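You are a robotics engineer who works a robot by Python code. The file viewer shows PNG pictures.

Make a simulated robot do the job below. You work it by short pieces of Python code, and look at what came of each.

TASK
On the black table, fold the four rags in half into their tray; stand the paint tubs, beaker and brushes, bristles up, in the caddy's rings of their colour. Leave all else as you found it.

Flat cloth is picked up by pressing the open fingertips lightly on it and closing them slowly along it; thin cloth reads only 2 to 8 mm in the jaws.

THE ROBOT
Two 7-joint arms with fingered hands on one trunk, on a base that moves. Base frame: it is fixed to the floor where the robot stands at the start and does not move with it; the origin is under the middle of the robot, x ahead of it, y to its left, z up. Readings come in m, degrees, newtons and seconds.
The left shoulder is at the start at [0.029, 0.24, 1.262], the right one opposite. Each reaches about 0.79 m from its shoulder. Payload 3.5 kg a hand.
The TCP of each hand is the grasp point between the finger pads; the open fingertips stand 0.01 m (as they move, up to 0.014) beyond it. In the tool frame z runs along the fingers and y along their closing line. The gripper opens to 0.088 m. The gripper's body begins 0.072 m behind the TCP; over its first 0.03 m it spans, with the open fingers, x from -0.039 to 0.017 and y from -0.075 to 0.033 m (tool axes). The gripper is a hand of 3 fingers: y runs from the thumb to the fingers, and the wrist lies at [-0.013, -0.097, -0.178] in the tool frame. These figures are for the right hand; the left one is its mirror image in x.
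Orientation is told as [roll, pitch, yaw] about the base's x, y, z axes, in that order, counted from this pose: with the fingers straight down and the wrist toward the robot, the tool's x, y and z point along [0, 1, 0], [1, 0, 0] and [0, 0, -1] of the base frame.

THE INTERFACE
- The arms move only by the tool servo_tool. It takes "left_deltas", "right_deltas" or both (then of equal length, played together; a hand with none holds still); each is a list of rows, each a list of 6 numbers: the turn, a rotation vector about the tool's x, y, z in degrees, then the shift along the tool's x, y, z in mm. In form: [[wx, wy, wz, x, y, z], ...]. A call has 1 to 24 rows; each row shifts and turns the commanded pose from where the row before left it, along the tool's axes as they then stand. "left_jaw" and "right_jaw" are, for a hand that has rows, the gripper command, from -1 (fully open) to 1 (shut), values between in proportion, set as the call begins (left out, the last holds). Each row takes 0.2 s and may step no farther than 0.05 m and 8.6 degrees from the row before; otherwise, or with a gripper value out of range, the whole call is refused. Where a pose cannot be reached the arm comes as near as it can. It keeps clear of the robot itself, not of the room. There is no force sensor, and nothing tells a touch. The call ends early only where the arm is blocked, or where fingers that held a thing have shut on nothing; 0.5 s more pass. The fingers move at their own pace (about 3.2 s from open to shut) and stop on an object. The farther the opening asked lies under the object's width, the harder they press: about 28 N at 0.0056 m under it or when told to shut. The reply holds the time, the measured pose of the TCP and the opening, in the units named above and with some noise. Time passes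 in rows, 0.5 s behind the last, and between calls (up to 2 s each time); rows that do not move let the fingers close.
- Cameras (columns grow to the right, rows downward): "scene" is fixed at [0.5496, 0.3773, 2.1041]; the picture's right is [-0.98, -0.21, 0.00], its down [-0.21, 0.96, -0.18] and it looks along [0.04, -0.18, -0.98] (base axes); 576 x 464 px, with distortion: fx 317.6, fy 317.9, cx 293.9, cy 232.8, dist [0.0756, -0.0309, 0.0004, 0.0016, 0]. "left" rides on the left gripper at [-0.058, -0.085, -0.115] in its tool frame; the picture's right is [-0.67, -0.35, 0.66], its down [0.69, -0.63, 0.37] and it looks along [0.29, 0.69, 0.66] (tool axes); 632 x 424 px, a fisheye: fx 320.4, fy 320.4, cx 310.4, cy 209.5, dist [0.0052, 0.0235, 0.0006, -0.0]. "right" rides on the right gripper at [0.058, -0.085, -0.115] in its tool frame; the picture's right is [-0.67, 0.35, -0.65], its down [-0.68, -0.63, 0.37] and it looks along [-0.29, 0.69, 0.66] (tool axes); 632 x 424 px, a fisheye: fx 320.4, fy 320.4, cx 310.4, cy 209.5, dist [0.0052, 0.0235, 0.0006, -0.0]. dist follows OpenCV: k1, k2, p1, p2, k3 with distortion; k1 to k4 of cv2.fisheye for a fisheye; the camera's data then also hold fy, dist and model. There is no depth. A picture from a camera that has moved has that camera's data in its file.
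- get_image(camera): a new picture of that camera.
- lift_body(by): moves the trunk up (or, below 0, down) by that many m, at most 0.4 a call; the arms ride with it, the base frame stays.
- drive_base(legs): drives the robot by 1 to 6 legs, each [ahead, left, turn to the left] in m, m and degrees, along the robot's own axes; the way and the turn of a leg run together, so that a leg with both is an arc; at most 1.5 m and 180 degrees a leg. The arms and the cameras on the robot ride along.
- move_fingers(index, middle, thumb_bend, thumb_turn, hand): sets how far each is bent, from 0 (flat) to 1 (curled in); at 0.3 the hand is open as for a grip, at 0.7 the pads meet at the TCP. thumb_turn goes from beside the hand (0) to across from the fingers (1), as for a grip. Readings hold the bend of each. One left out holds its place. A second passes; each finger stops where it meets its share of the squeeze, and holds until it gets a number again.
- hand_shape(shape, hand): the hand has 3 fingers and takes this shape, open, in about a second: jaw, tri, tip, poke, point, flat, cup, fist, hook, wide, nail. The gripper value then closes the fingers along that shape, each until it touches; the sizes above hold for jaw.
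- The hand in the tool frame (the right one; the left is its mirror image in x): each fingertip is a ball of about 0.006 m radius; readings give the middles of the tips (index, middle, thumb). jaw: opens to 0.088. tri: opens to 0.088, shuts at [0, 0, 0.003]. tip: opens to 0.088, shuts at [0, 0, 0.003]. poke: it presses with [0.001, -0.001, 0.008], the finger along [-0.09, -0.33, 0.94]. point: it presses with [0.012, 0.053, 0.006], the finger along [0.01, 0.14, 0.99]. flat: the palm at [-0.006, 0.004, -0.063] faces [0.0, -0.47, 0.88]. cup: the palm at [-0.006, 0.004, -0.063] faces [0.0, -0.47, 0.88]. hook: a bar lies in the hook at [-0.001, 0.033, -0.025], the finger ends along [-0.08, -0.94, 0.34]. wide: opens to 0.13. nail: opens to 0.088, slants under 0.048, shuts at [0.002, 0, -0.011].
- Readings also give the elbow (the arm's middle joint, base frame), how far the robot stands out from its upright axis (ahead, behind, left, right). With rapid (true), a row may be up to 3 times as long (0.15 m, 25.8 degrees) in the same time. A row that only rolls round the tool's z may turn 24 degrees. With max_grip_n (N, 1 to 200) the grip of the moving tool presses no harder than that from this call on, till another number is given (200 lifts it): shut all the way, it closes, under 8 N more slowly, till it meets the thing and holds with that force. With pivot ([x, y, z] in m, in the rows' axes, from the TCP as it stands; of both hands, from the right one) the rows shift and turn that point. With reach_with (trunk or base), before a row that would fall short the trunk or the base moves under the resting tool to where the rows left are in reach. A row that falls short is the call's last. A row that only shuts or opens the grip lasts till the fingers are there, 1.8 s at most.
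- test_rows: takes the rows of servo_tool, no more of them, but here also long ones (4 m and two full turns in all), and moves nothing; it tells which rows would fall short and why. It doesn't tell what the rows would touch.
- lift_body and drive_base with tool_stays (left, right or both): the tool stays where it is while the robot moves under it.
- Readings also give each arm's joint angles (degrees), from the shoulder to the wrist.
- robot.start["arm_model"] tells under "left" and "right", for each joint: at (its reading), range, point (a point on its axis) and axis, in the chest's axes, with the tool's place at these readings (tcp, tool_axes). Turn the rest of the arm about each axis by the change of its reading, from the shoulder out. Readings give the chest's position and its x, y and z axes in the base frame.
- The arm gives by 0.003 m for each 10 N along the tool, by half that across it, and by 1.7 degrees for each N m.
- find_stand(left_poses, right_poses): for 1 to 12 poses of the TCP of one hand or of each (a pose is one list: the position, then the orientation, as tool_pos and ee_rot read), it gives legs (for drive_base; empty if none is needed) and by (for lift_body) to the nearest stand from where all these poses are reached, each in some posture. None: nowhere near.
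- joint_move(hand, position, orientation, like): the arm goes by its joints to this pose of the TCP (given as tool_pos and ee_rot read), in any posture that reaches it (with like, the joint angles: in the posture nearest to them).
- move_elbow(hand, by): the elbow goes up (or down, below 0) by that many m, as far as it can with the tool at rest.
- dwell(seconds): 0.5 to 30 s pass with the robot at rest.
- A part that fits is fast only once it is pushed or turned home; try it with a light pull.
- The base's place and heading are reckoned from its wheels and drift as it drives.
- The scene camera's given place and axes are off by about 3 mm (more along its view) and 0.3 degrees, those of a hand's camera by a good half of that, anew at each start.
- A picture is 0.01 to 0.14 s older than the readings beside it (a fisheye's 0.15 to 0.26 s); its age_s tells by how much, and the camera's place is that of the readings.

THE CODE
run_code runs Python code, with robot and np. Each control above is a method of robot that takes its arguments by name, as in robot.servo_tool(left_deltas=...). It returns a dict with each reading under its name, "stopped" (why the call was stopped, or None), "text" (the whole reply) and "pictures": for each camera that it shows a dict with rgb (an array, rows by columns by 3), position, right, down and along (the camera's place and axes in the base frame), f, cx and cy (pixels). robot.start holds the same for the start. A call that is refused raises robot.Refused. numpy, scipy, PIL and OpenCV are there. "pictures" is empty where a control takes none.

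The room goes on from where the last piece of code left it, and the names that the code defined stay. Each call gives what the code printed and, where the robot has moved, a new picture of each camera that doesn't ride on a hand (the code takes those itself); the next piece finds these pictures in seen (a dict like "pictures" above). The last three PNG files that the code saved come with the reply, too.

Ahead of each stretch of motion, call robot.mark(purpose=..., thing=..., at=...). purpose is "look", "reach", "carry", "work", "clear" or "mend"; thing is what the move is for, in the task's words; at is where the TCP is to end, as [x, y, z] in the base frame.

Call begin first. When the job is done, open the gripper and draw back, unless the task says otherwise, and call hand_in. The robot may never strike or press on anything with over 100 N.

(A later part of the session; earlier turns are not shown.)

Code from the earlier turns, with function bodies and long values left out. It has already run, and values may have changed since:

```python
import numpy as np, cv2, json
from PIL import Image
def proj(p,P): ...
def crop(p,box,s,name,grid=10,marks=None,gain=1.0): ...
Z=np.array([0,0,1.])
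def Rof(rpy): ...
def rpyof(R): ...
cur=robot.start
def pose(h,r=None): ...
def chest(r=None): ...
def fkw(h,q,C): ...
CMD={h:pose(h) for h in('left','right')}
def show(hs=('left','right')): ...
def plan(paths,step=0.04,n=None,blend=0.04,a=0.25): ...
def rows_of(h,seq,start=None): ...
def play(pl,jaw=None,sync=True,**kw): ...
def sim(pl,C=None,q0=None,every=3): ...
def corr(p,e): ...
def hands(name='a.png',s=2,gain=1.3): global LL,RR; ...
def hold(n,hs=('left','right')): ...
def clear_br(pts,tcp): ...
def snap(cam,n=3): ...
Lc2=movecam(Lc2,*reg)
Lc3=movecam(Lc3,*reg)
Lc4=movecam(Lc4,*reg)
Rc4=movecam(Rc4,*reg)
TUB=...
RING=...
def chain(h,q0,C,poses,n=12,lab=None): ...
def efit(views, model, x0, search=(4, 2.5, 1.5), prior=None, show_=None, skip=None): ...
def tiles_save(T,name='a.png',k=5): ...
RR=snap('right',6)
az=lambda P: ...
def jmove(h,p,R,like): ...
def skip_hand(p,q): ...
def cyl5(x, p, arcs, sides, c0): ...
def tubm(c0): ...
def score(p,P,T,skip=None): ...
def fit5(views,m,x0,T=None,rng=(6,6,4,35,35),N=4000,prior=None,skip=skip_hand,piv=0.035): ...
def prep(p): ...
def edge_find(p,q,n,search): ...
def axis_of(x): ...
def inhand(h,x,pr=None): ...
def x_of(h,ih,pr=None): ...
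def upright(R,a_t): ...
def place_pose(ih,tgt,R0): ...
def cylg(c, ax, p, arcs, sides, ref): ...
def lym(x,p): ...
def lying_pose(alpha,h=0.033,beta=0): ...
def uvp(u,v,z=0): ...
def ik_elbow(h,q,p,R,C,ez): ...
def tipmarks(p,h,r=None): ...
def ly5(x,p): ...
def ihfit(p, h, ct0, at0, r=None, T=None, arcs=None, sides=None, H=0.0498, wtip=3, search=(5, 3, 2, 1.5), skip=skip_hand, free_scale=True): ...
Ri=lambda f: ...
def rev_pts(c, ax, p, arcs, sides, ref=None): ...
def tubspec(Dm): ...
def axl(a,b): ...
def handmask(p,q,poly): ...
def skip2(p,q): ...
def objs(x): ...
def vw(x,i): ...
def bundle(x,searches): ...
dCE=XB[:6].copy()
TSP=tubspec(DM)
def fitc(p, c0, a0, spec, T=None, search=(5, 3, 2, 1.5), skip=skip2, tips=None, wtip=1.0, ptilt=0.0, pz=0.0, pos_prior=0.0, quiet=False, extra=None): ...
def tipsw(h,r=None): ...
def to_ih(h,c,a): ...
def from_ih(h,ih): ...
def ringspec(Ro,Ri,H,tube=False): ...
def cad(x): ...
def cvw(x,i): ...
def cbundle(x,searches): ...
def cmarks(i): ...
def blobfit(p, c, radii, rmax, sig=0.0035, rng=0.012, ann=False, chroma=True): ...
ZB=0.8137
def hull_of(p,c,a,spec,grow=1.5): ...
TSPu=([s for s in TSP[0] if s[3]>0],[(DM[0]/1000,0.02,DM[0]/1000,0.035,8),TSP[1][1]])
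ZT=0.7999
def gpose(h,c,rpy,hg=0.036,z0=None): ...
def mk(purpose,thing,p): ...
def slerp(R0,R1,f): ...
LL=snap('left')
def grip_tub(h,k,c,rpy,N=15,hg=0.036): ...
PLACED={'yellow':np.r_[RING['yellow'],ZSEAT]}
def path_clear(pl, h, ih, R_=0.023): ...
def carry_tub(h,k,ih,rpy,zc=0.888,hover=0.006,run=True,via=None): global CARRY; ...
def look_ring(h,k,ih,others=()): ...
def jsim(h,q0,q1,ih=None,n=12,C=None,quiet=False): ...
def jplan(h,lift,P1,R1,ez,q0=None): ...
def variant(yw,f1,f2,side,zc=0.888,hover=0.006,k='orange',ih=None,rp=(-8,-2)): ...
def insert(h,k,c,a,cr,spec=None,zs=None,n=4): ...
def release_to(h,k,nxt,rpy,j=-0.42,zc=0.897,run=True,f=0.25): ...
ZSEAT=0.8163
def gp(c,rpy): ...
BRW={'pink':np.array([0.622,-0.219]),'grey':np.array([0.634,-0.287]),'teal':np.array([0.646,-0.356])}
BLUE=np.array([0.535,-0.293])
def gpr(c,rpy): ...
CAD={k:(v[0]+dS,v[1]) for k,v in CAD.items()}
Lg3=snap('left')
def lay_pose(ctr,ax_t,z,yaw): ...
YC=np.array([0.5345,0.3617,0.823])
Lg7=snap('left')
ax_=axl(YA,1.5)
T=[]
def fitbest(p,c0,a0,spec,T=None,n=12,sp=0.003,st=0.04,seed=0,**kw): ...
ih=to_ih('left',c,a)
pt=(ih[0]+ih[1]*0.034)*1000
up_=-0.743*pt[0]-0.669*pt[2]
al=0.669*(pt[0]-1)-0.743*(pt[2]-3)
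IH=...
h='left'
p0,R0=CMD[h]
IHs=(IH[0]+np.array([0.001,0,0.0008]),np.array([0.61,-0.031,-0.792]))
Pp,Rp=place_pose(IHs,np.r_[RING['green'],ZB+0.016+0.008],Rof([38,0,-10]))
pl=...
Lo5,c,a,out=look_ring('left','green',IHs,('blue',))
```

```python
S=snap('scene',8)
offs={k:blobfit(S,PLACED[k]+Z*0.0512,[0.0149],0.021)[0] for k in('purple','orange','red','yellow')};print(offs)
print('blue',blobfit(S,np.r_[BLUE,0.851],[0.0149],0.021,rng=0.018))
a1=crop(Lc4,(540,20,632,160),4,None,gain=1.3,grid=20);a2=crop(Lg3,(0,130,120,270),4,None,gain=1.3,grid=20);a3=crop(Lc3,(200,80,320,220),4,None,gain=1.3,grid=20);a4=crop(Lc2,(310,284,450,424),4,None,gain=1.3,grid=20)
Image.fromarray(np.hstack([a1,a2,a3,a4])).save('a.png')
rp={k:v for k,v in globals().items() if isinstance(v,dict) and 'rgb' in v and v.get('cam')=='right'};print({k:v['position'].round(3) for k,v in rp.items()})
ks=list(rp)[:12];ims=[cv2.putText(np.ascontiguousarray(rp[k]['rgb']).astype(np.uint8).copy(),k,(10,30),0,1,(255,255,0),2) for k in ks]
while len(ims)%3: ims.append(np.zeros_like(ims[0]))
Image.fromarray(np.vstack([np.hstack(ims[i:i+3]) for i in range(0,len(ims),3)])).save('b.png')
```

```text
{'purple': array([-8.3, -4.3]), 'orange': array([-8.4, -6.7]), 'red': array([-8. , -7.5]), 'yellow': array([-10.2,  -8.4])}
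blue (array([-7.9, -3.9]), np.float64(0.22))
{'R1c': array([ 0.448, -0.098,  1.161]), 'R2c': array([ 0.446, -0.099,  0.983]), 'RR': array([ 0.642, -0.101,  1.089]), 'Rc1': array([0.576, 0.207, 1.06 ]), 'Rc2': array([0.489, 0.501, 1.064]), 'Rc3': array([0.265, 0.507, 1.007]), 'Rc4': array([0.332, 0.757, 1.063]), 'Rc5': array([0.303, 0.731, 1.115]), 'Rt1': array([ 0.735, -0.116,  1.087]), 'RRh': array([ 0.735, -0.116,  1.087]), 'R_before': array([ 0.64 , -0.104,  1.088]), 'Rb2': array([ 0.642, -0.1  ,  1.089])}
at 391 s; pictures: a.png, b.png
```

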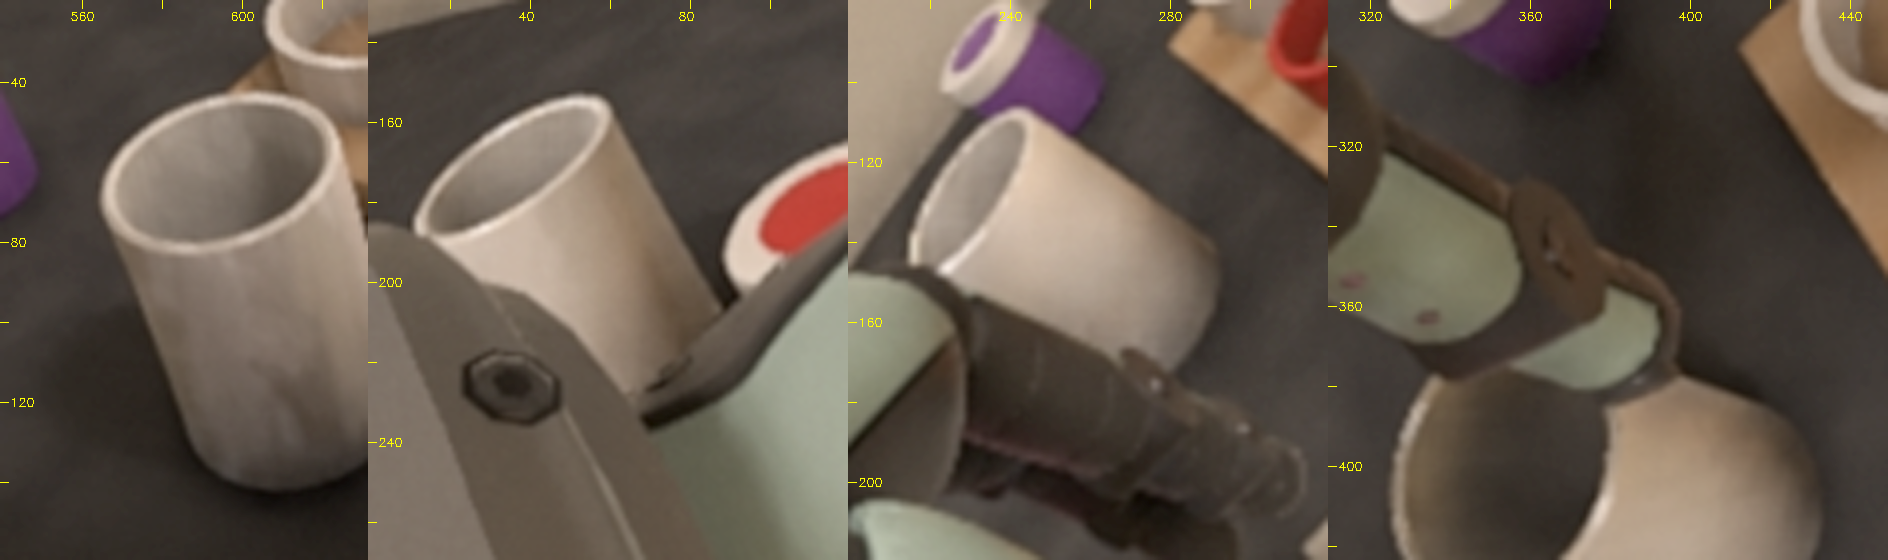

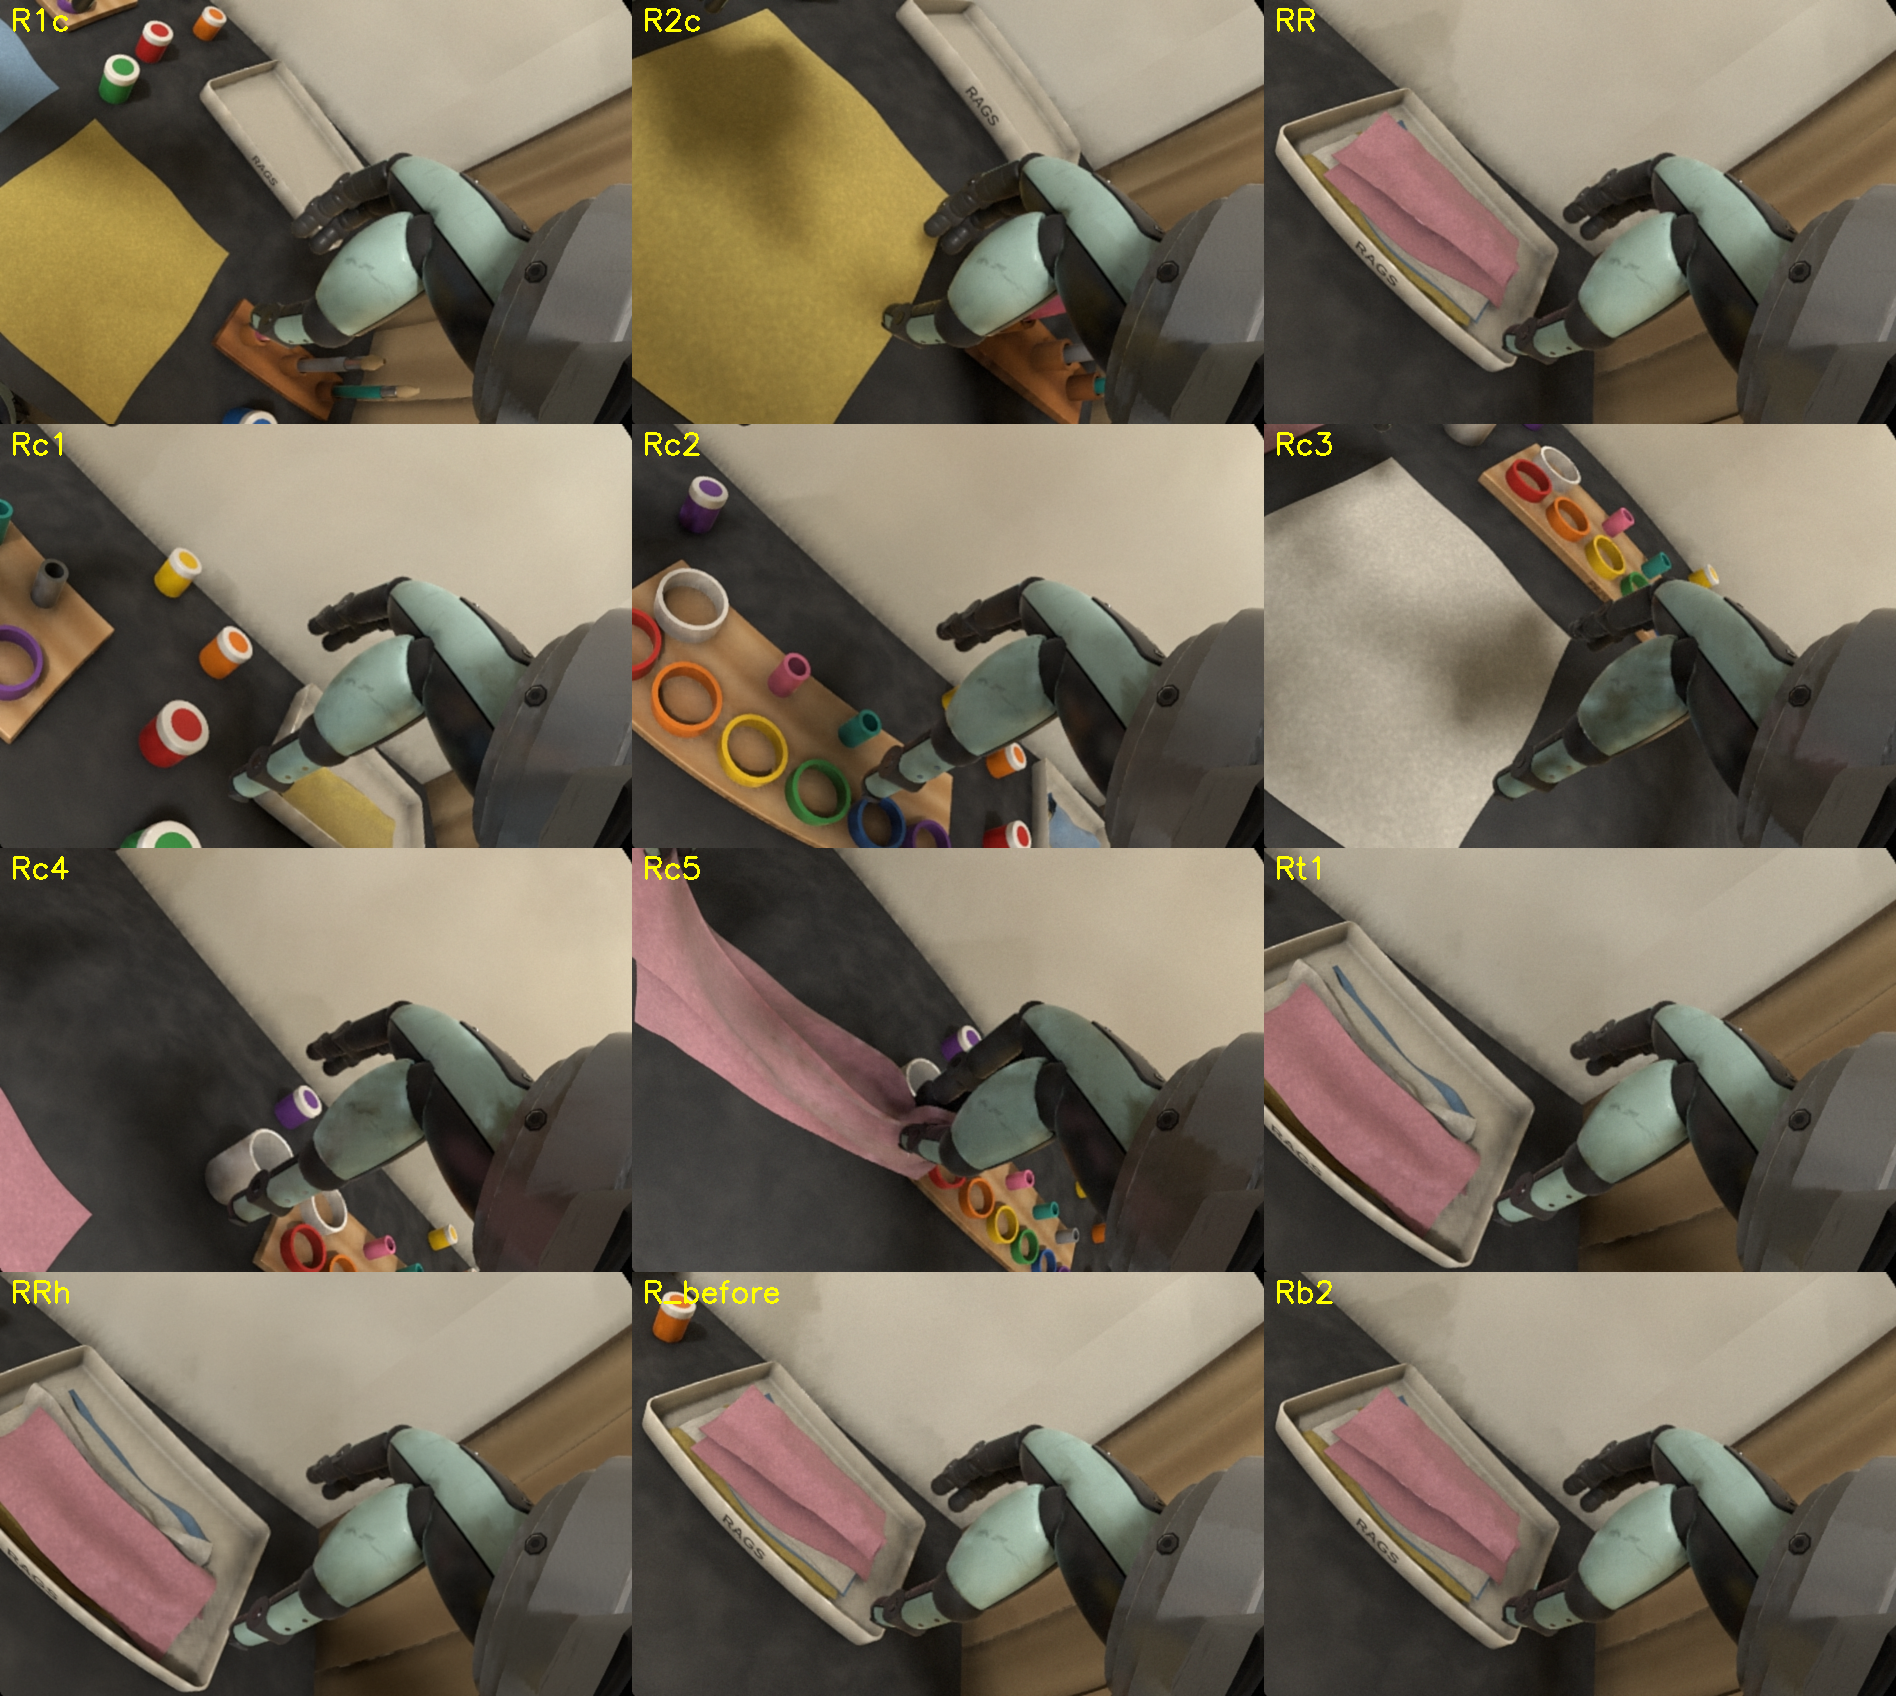

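```python
def bkspec(R,Ri,H,f=0.002): return [(R,H,0,1,'far',88),(Ri,H,0,1,'near',175),(R,0,f,-1,'near',80)],[(R,0.008,R,H-0.005,12)]
T=[]
for nm,p,z0 in (('Lc4',corr(Lc4,dCE),ZT),('Lc3',corr(Lc3,dCE),ZT),('Lg3',Lg3,ZT),('Rc4',Rc4,ZT)):
    mdl=lambda x,p:rev_pts(np.r_[x[:2]/1000,z0],Z,p,*bkspec(x[2]/1000,(x[2]-2.5)/1000,x[3]/1000))
    best=None
    for x0 in ([565,733,27.7,80],[562,730,27.7,84],[566,737,27.7,76],[560,734,27.7,80]):
        x,e,n=efit([p],mdl,np.array(x0,float),search=(6,4,2,1.5),prior=np.array([0.01,0.01,0.5,0.01]))
        if best is None or n/(e+0.1)>best[2]/(best[1]+0.1): best=(x,e,n)
    x,e,n=efit([p],mdl,best[0],search=(1.5,),prior=np.array([0.01,0.01,0.5,0.01]),show_=T);print(nm,x.round(1),round(e,2),n)
tiles_save(T,'a.png')
print('scene',blobfit(S,np.array([0.566,0.736,0.88]),[0.0277,0.025],0.034,ann=True,chroma=False,rng=0.018))
```

```text
Lc4 [563.7 733.8  28.   74.4] 0.21 79
Lc3 [565.4 733.7  28.5  75. ] 0.3 93
Lg3 [569.6 738.6  28.2  73.6] 0.3 82
Rc4 [560.4 731.8  28.   74.8] 0.22 70
scene (array([-7.6, -8.5]), np.float64(0.29))
at 391 s; pictures: a.png
```

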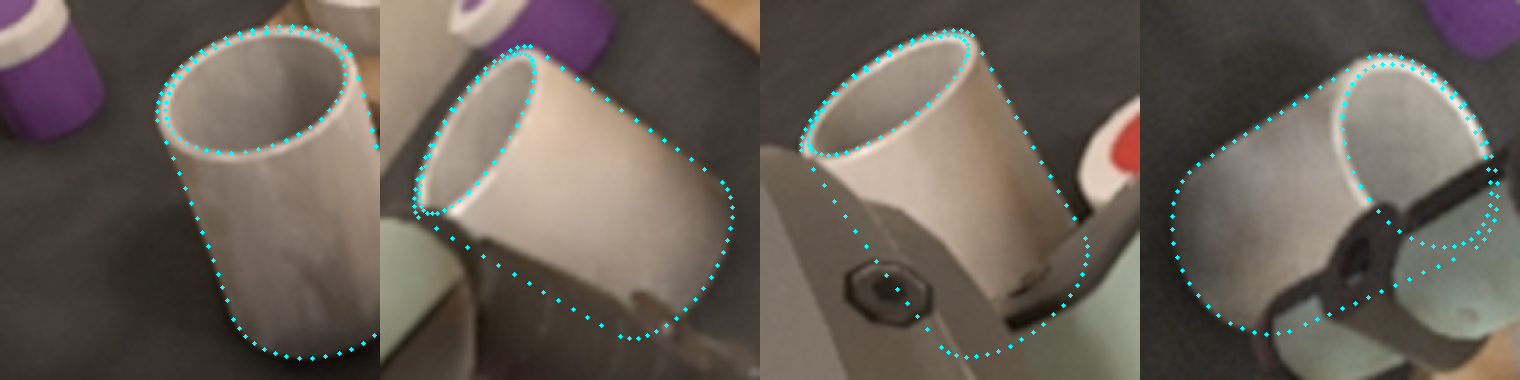

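```python
BK=np.array([0.566,0.7365]);BSP=bkspec(0.028,0.0252,0.0745);TUB['blue']=np.array([0.5355,-0.2905])
for k in BRW: BRW[k]=BRW[k]+[0,0.002]
BR=np.array([BRW[k] for k in('pink','grey','teal')])
C2=chest();shR=fkw('right',np.array(cur['right_joint angles']),C2)[2][1];shL=fkw('left',np.array(cur['left_joint angles']),C2)[2][1];print(shL,shR)
PL_,RL0=CMD['left'];gb,Rb=gp([*BK,ZT+0.060],[0,0,32]);hb=gb+Z*0.045
wl=[(PL_-RL0[:,2]*0.025+Z*0.03,RL0),(np.array([0.60,0.60,0.915]),slerp(RL0,Rb,0.6)),(hb+np.array([0.005,-0.035,0.01]),Rb),(hb,Rb)]
for yw in (-20,-35,-50,-62):
    g,Rg=gpr([*TUB['blue'],ZT+0.036],[0,0,yw]);PR,RR0=CMD['right']
    wr=[(np.array([0.60,-0.19,1.005]),slerp(RR0,Rg,0.6)),(np.array([0.535,-0.27,0.96]),Rg),(g+Z*0.05,Rg)]
    pl=plan({'left':wl,'right':wr});o=sim(pl,every=0)
    print(yw,len(pl['left']),o['right'][-1][0].round(0),o['right'][-1][1][3].round(3),'clr',round(min(clear_br(x[1],p[0]) for x,p in zip(o['right'],pl['right'])),3),'maxq2',max(x[0][1] for x in o['right']).round(0))
    rb,Rr=gpr([*RING['blue'],0.852],[0,0,22])
    chain('right',o['right'][-1][0],C2,[(g,Rg),(g+Z*0.05,Rg),(rb+Z*0.07,Rr),(rb,Rr)],lab=['  grip',None,None,'  ring'])
print(o['left'][-1][0].round(0),o['left'][-1][1][3])
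```

```text
[0.0128 0.4941 1.0857] [0.2047 0.0684 1.085 ]
-20 13 [  94.  144. -113.  103.   97.  -37.   37.] [ 0.178 -0.22   1.172] clr -0.002 maxq2 147.0
  grip err 0.0001 [  97.  140. -124.  101.   87.  -28.   43.] sw 0.416 elb [ 0.198 -0.224  1.163] minz 1.163
  ring err 0.0001 [ 99.  51. -88.  90.  78. -72.  96.] sw 0.455 elb [0.507 0.066 1.104] minz 1.104
-35 13 [  90.  142. -110.  107.   84.  -44.   69.] [ 0.188 -0.218  1.182] clr -0.002 maxq2 146.0
  grip err 0.0001 [  93.  138. -121.  105.   71.  -37.   77.] sw 0.403 elb [ 0.208 -0.222  1.17 ] minz 1.170
  ring err 0.0001 [ 97.  51. -86.  90.  78. -73.  95.] sw 0.455 elb [0.507 0.064 1.098] minz 1.098
-50 13 [  87.  139. -107.  108.   80.  -55.   94.] [ 0.205 -0.215  1.19 ] clr -0.002 maxq2 143.0
  grip err 0.0001 [  88.  134. -116.  107.   70.  -48.  102.] sw 0.396 elb [ 0.229 -0.218  1.18 ] minz 1.180
  ring err 0.0000 [ 95.  51. -82.  90.  77. -76.  95.] sw 0.455 elb [0.507 0.062 1.087] minz 1.087
-62 15 [  84.  136. -104.  108.   83.  -65.  110.] [ 0.222 -0.213  1.193] clr -0.001 maxq2 141.0
  grip err 0.0001 [  83.  131. -112.  107.   74.  -57.  117.] sw 0.396 elb [ 0.247 -0.214  1.185] minz 1.185
  ring err 0.0000 [ 93.  51. -79.  90.  76. -78.  94.] sw 0.455 elb [0.507 0.06  1.079] minz 1.079
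[ 88.  53. -63.  73.  82. -81.  74.] [0.1942 0.7359 1.0711]
at 391 s; pictures: none, as the robot has not moved
```

```python
g,Rg=gpr([*TUB['blue'],ZT+0.036],[0,0,-48]);PR,RR0=CMD['right']
wr=[(np.array([0.60,-0.16,1.015]),slerp(RR0,Rg,0.6)),(np.array([0.53,-0.255,0.97]),Rg),(g+Z*0.05,Rg)]
pl=plan({'left':wl,'right':wr});o=sim(pl,every=0);clr=min(clear_br(x[1],p[0]) for x,p in zip(o['right'],pl['right']));print(len(pl['left']),clr,max(x[0][1] for x in o['right']))
tr=robot.test_rows(left_deltas=rows_of('left',pl['left']),right_deltas=rows_of('right',pl['right']))['text'];print(tr[:200])
if clr>0.01 and 'every row is in reach' in tr:
    mk('clear','green paint tub',wl[0][0]);play(hold(1,('left',)),jaw=-0.42);PLACED['green']=np.r_[RING['green'],ZSEAT]
    mk('reach','blue paint tub',g);play(pl,jaw={'left':-0.7,'right':-0.42});show()
    hands();Lk1=LL;Rb1=RR;T=[]
    cB,_=fitc(Rb1,np.r_[TUB['blue'],ZT+0.0005],Z,TSP,T=T,ptilt=10,pz=0.3,search=(9,5,3,1.5))
    cK,_=fitc(Lk1,np.r_[BK,ZT],Z,BSP,T=T,ptilt=10,pz=0.5,search=(4,2.5,1.5));tiles_save(T,'b.png')
```

```text
13 0.016308569303021575 144.73228612279482
every row is in reach
left fingertips at the last pose, as now bent (base frame): [[0.59, 0.737, 0.905], [0.582, 0.748, 0.905], [0.544, 0.714, 0.905]]
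right fingertips at the last pose, as now bent (b
left meas-cmd mm [ 0.1741  1.5733 -0.7013] deg [-0.1  0.   0.1]
left meas-cmd mm [0.2811 1.3071 0.1   ] deg [ 0.2  0.1 -0.2]
right meas-cmd mm [-0.3493  3.0679 -0.1   ] deg [ 0.   0.1 -0.1]
left [0.5675, 0.7368, 0.908] [0.2, 0.0, 31.84] gap 0.0745 elb [0.191, 0.737, 1.077] q [89.7, 53.2, -65.1, 72.6, 82.5, -79.8, 73.5]
right [0.5366, -0.2868, 0.8888] [-0.1, 0.1, -48.06] gap 0.0638 elb [0.196, -0.217, 1.185] q [88.8, 140.4, -107.5, 108.9, 80.6, -55.6, 91.0]
t 396.6 base [0.0085, 0.237, np.float64(24.14)] chest [0.0521, 0.2555, 1.0756] pitch 13.5 [-0.158, 0.296] [0.77, 0.25, 0.45, 0.76]
base [ 535.5 -288.6  801.1] axis [ 0. -0.  1.] e 0.15 89 
base [567.  736.4 800.2] axis [-0.  0.  1.] e 0.26 78
at 397 s; pictures: scene, a.png, b.png
```

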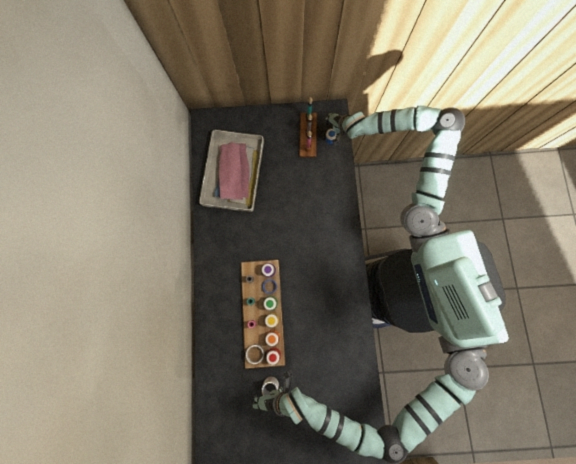

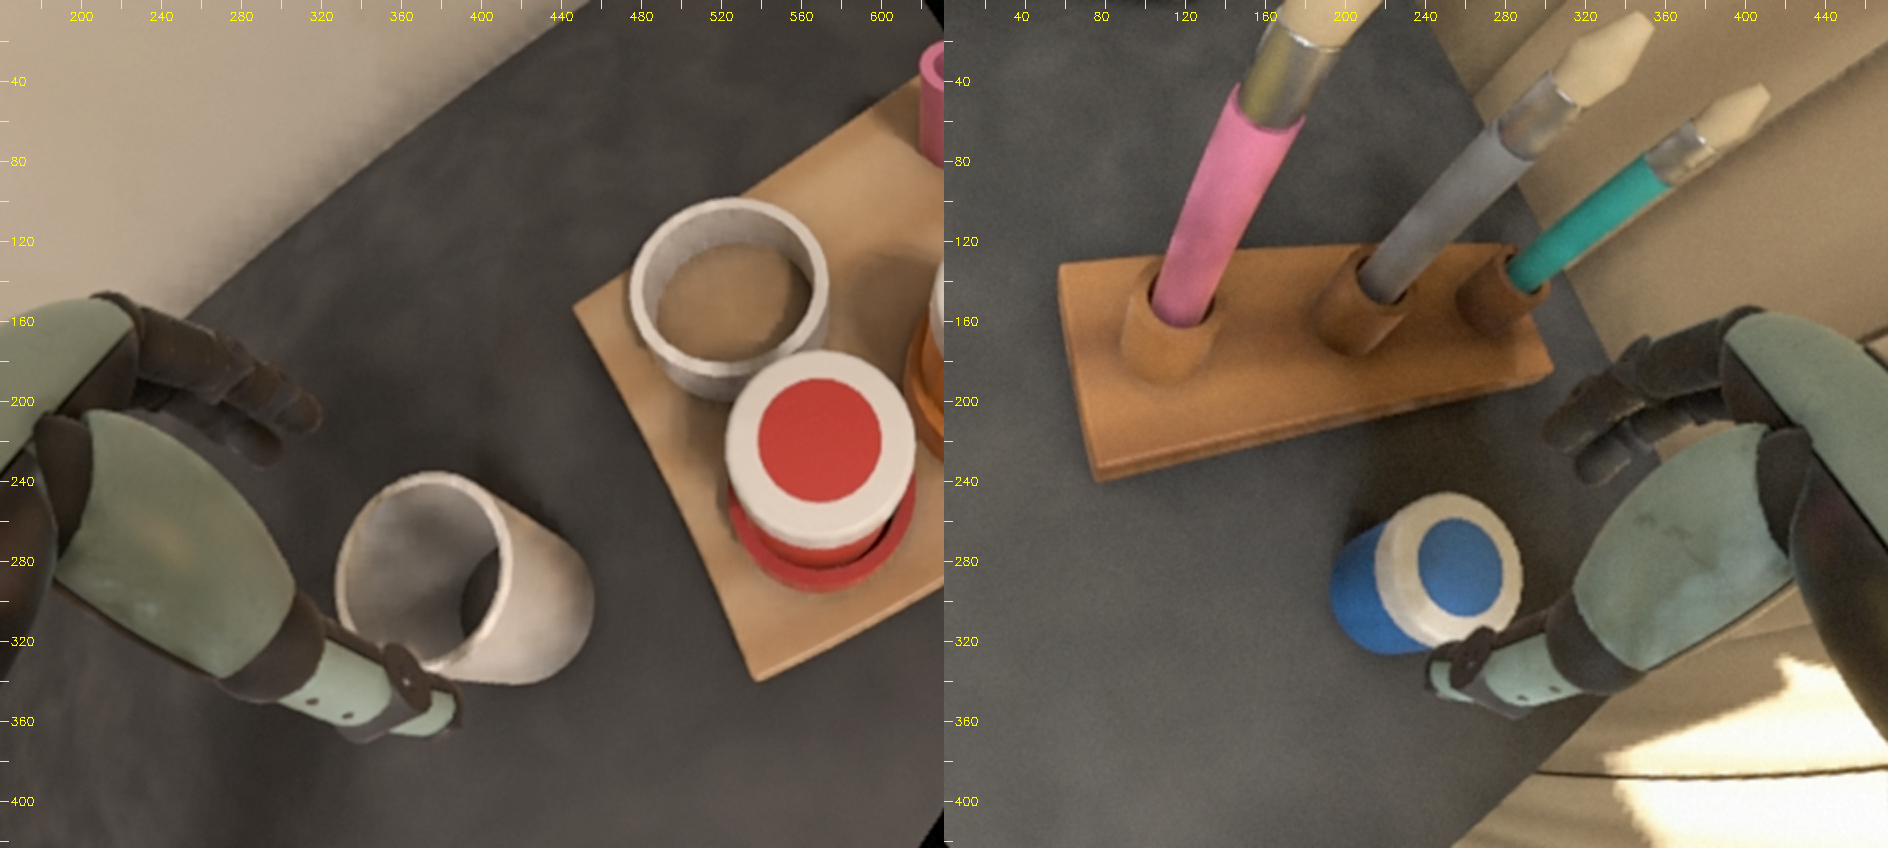

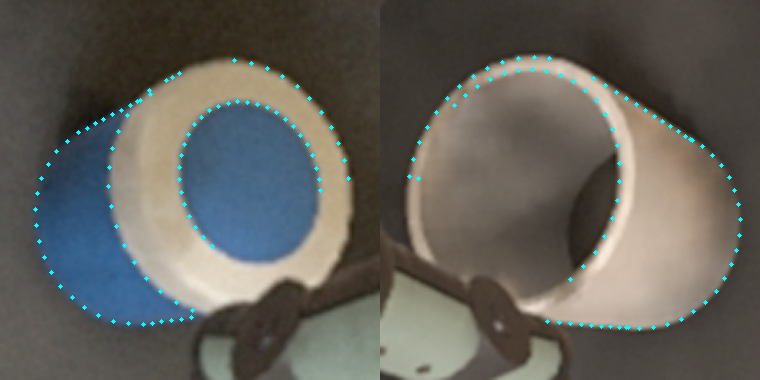

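```python
for h in ('left','right'): CMD[h]=(pose(h)[0],CMD[h][1])
def gpose(h,c,rpy,hg=0.036,z0=None):
    R=Rof(rpy);return np.r_[c[:2],(ZT if z0 is None else z0)+hg]-R@np.array([0.0015 if h=='left' else -0.0015,-0.0005,0.003]),R
_skip2=skip2
def skipR(p,q): return _skip2(p,q) if p['cam']!='right' else (skip_hand(p,q)|handmask(p,q,[[621-a,b] for a,b in [[300,280],[345,288],[378,296],[384,330],[340,352],[280,356],[250,300]]]))
fitc.__defaults__=tuple(skipR if d is _skip2 else d for d in fitc.__defaults__);skip2=skipR
tm=crop(Rb1,(180,170,400,380),3,None,gain=1.5,grid=0,marks=tipmarks(Rb1,'right'));Image.fromarray(tm).save('b.png')
cur_Rb1=dict(cur)
IH=grip_tub('right','blue',cB,[0,0,-48]);print(IH);Rb2_=snap('right');cur_Rb2=dict(cur)
```

```text
right meas-cmd mm [ 0.2682 -0.662   0.2   ] deg [ 0.   0.1 -0.2]
right meas-cmd mm [ 0.1682 -0.862   0.2   ] deg [ 0.   0.1 -0.2]
right [0.5371, -0.2888, 0.8391] [-0.1, 0.1, -48.16] gap 0.0366 elb [0.219, -0.22, 1.176] q [90.7, 135.7, -117.8, 107.2, 69.9, -48.5, 98.4]
t 399.6 base [0.0085, 0.237, np.float64(24.14)] chest [0.052, 0.2553, 1.0762] pitch 13.5 [-0.158, 0.296] [0.77, 0.25, 0.45, 0.75]
[[0.0056, 0.0219, 0.0029], [-0.0102, 0.0241, 0.0028], [0.0004, -0.0274, 0.0023]]
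base [ 533.7 -288.4  799.8] axis [ 0.008 -0.01   1.   ] e 0.18 61 ('radial', array([25.3, 27.3, 25.5]), 'along', array([36.7, 36.8, 36.7]))
(array([-0.0023, -0.0025,  0.0393]), array([-0.0024,  0.0115, -0.9999]))
at 400 s; pictures: scene, b.png, a.png
```

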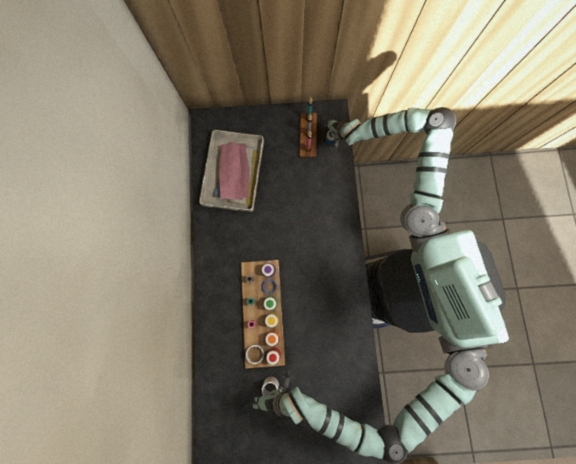

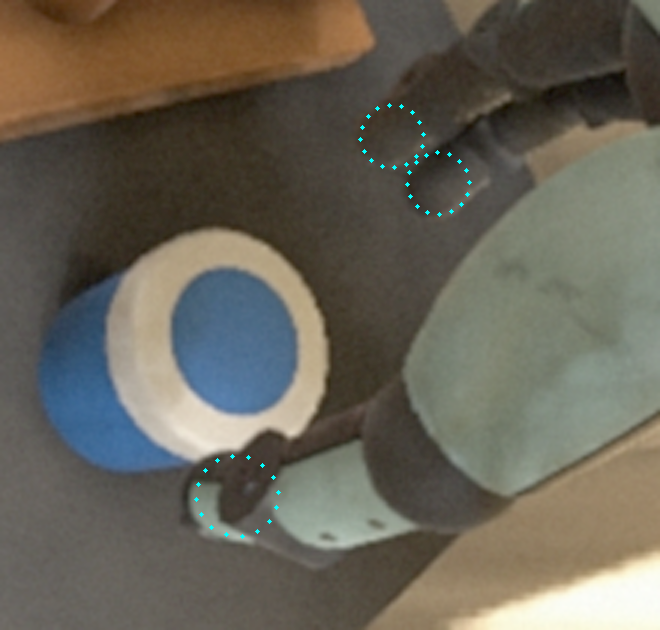

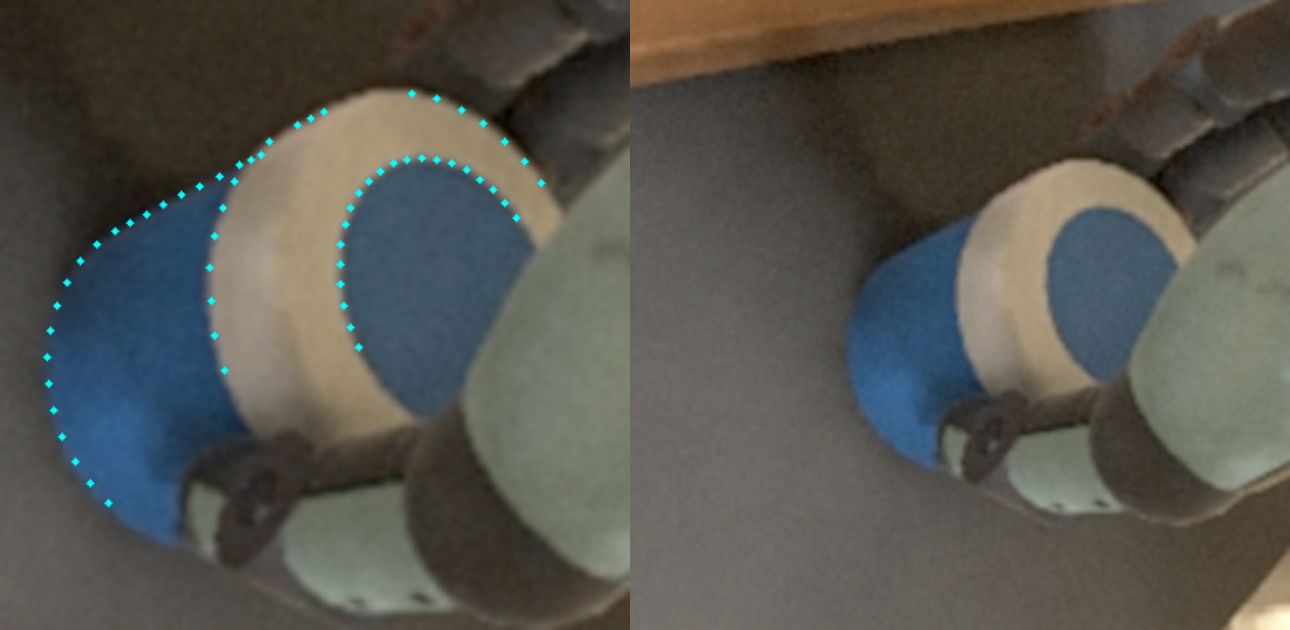

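```python
CARRY='blue';h='right';p0,R0=CMD[h];dzz=-(R0@IH[0])[2]
Pp,Rp=place_pose(IH,np.r_[RING['blue'],ZB+0.016+0.008],Rof([0,0,18]));print(Pp,rpyof(Rp))
zc=0.886+dzz
w=[(p0+np.array([-0.004,0.006,0.022]),R0),(np.array([0.525,-0.17,0.872]),slerp(R0,Rp,0.2)),(np.array([0.56,0.10,0.885]),slerp(R0,Rp,0.7)),(np.array([0.615,0.29,zc]),Rp),(np.r_[Pp[:2]-[0.003,0.005],zc],Rp),(Pp+Z*0.012,Rp),(Pp,Rp)]
pl=plan({h:w},blend=0.03);o=sim(pl,every=4);print(len(pl[h]),path_clear(pl,h,IH),min(clear_br(x[1],p[0]) for x,p in zip(o[h],pl[h])))
tr=robot.test_rows(right_deltas=rows_of(h,pl[h][:24]))['text'];print(tr[:100])
```

```text
[0.6542 0.387  0.877 ] [-0.1381 -0.6594 18.0008]
right 0 tcp [ 0.535 -0.286  0.847] elb [ 0.217 -0.218  1.177] v -0.272 q [  91.  137. -117.  108.   71.  -49.   98.] err 0.0001
right 4 tcp [ 0.527 -0.197  0.869] elb [ 0.199 -0.217  1.182] v -0.265 q [  90.  140. -109.  125.   69.  -58.  102.] err 0.0000
right 8 tcp [ 0.541 -0.044  0.878] elb [ 0.265 -0.213  1.175] v -0.281 q [  94.  128. -103.  139.   69.  -70.  112.] err 0.0000
right 12 tcp [0.563 0.108 0.887] elb [ 0.384 -0.16   1.164] v -0.265 q [ 99. 103. -97. 138.  74. -80. 118.] err 0.0000
right 16 tcp [0.604 0.254 0.918] elb [ 0.467 -0.058  1.163] v -0.191 q [106.  78. -92. 121.  83. -80. 108.] err 0.0000
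right 20 tcp [0.65  0.38  0.919] elb [0.5   0.061 1.148] v -0.087 q [107.  55. -90.  93.  87. -78.  99.] err 0.0000
right 23 tcp [0.654 0.387 0.877] elb [0.504 0.073 1.124] v -0.077 q [103.  51. -91.  91.  81. -75. 101.] err 0.0001
24 0.0156 0.048761039230256806
every row is in reach
right fingertips at the last pose, as now bent (base frame): [[0.669, 0.39, 0.
at 400 s; pictures: scene
```

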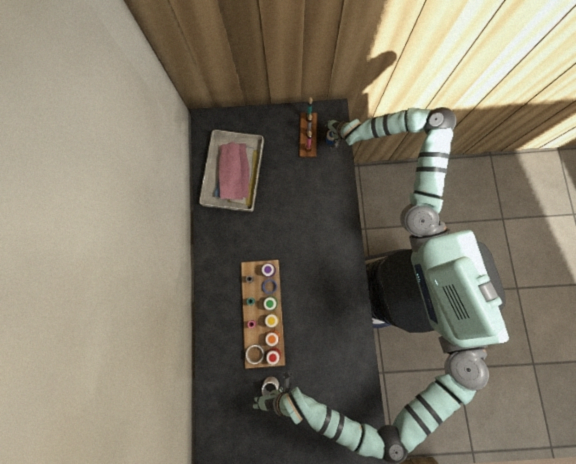

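```python
w[2]=(np.array([0.59,0.07,0.885]),slerp(R0,Rp,0.7));w[3]=(np.array([0.625,0.28,zc]),Rp)
pl=plan({h:w},blend=0.03);o=sim(pl,every=0);print(len(pl[h]),path_clear(pl,h,IH),min(clear_br(x[1],p[0]) for x,p in zip(o[h],pl[h])),max(x[0][3] for x in o[h]))
mk('carry','blue paint tub',Pp-Z*0.022);play(pl);show([h]);print(cur['right_fingertips'])
Ro1,c,a,out=look_ring('right','blue',IH,());cur_Ro1=dict(cur)
crop(Ro1,(0,0,632,424),2.5,'a.png',gain=1.4,grid=0)
```

```text
24 0.0154 0.0487842104036601 135.5101778645684
right meas-cmd mm [ 0.026  -0.9608 -0.2159] deg [-0.  -0.1 -0.1]
right [0.6542, 0.386, 0.8768] [-0.2, -0.7, 17.94] gap 0.0344 elb [0.501, 0.07, 1.13] q [104.1, 51.8, -91.8, 91.6, 81.3, -74.4, 101.3]
t 405.5 base [0.0085, 0.237, np.float64(24.14)] chest [0.0531, 0.2574, 1.0762] pitch 13.5 [-0.158, 0.296] [0.77, 0.25, 0.45, 0.43]
[[0.0052, 0.0223, 0.0031], [-0.0094, 0.0226, 0.0034], [0.0004, -0.0274, 0.0023]]
base [652.5 382.6 837.1] axis [ 0.01  -0.015  1.   ] e 0.27 61 ('radial', array([26.3, 25.8, 25.2]), 'along', array([36.9, 36.9, 36.9]))
in hand shift [-0.4 -0.7  0.4]
base [651.4 382.2 813.6] axis [0. 0. 1.] e 0.21 44 
blue ring-model [-1.6 -1.9 -0. ]
ring - tub [ -1.2  -0.4 -23.5]
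at 405 s; pictures: scene, b.png, a.png
```

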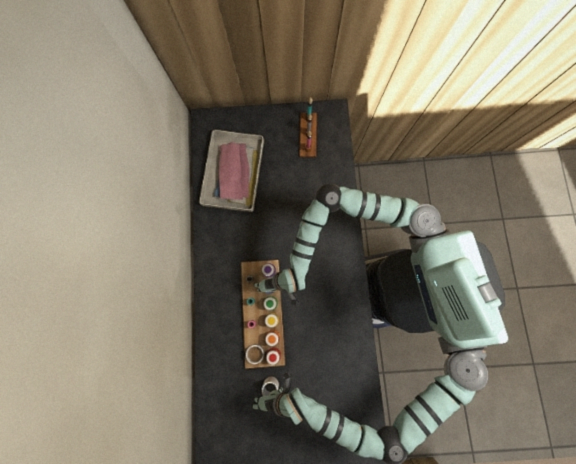

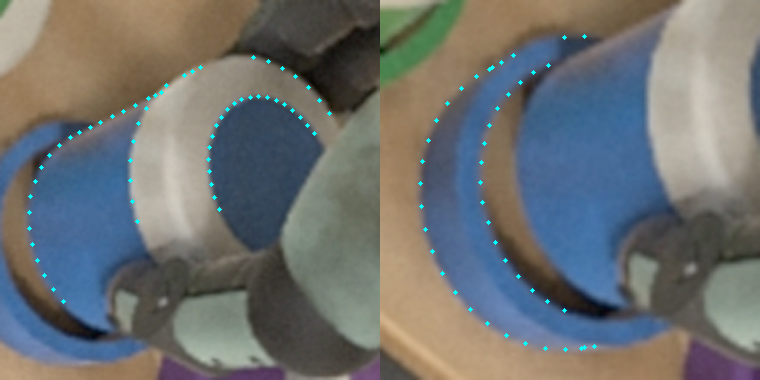

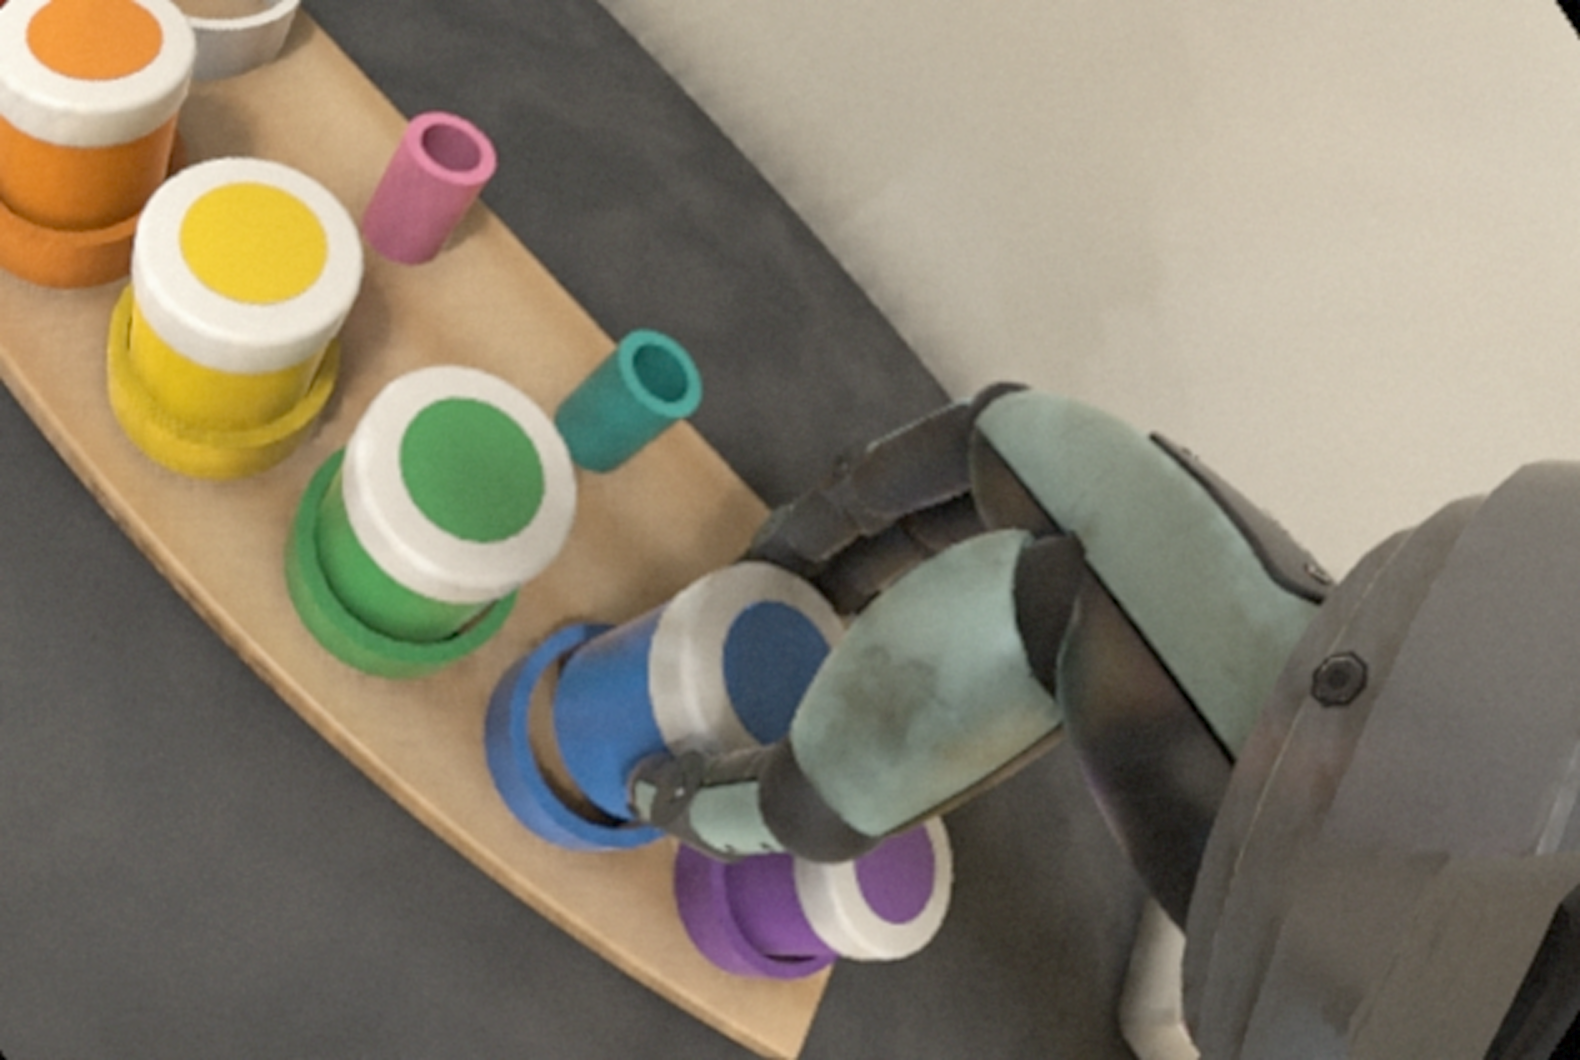

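```python
T=[];TUBR={}
for k in ('teal','pink'):
    ck,_=fitc(Ro1,CAD[k][0],Z,CAD[k][1],search=(4,2.5,1.5,1.5),ptilt=10,pz=0.1,T=T);TUBR[k]=ck;print(k,((ck-CAD[k][0])*1000).round(1))
for k in ('green','yellow'):
    ck,_=fitc(Ro1,PLACED[k],Z,TSPu,search=(4,2.5,1.5,1.5),ptilt=10,pz=0.1,T=T);print(k,((ck-PLACED[k])*1000).round(1))
tiles_save(T,'b.png')
c2,a2=insert('right','blue',c,a,out['blue'],zs=0.8146)
```

```text
base [710.  453.4 814.7] axis [-0.  0.  1.] e 0.13 92 
teal [-2.3 -1.6  1.1]
base [685.8 535.4 814.8] axis [-0. -0.  1.] e 0.11 90 
pink [-2.7 -2.1  1.2]
base [633.2 445.8 816.3] axis [-0.  0.  1.] e 0.16 99 
green [-1.8 -0.4 -0. ]
base [617.3 508.7 815.2] axis [ 0. -0.  1.] e 0.29 42 
yellow [ 0.2  0.4 -1.1]
right meas-cmd mm [-0.9217 -0.868   0.5516] deg [-0.  -0.1 -0.1]
right [0.6521, 0.3857, 0.8551] [-0.2, -0.7, 17.94] gap 0.0346 elb [0.503, 0.072, 1.117] q [101.8, 50.9, -92.2, 91.5, 78.1, -73.2, 102.8]
t 406.5 base [0.0085, 0.237, np.float64(24.14)] chest [0.053, 0.2574, 1.0762] pitch 13.5 [-0.158, 0.296] [0.77, 0.25, 0.45, 0.43]
base [651.6 382.  815.2] axis [-0.016 -0.014  1.   ] e 0.18 48 ('radial', array([24.4, 25.6, 24.8]), 'along', array([37.3, 36.4, 36.9]))
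in hand shift [-0.7  1.1  0.2]
at 407 s; pictures: scene, b.png, a.png
```

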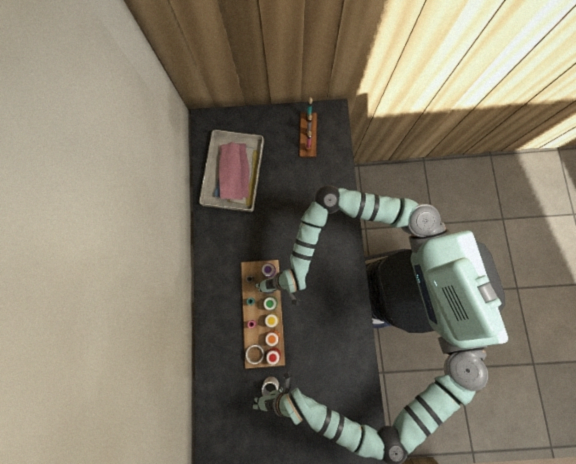

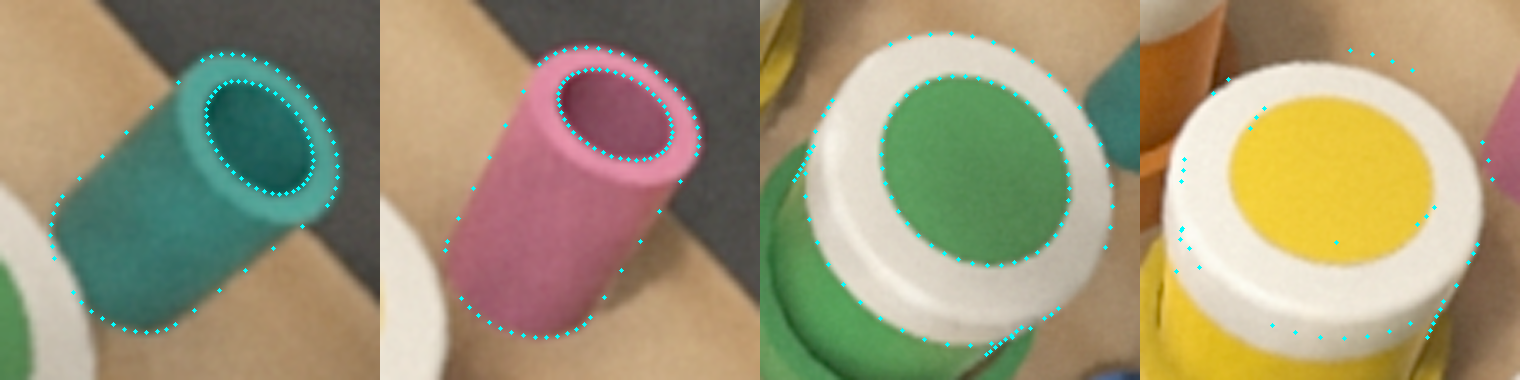

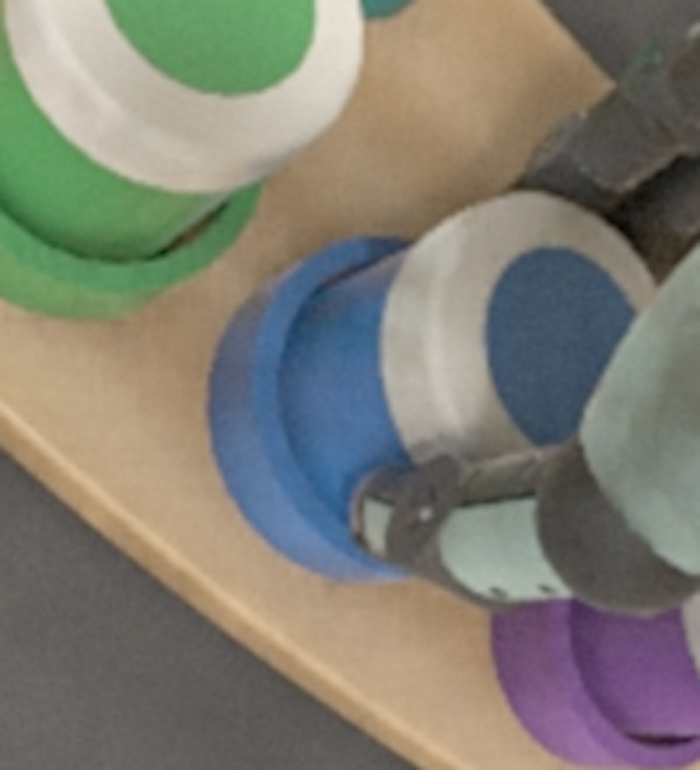

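```python
a1=crop(Rb1,(50,0,430,250),4,'a.png',gain=1.5,grid=20)
a2=crop(Rb2_,(50,0,480,250),4,'b.png',gain=1.5,grid=20)
print(Rb1['position'],Rb2_['position'])
```

```text
[ 0.5242 -0.1815  1.0079] [ 0.5247 -0.1833  0.9582]
at 407 s; pictures: a.png, b.png
```

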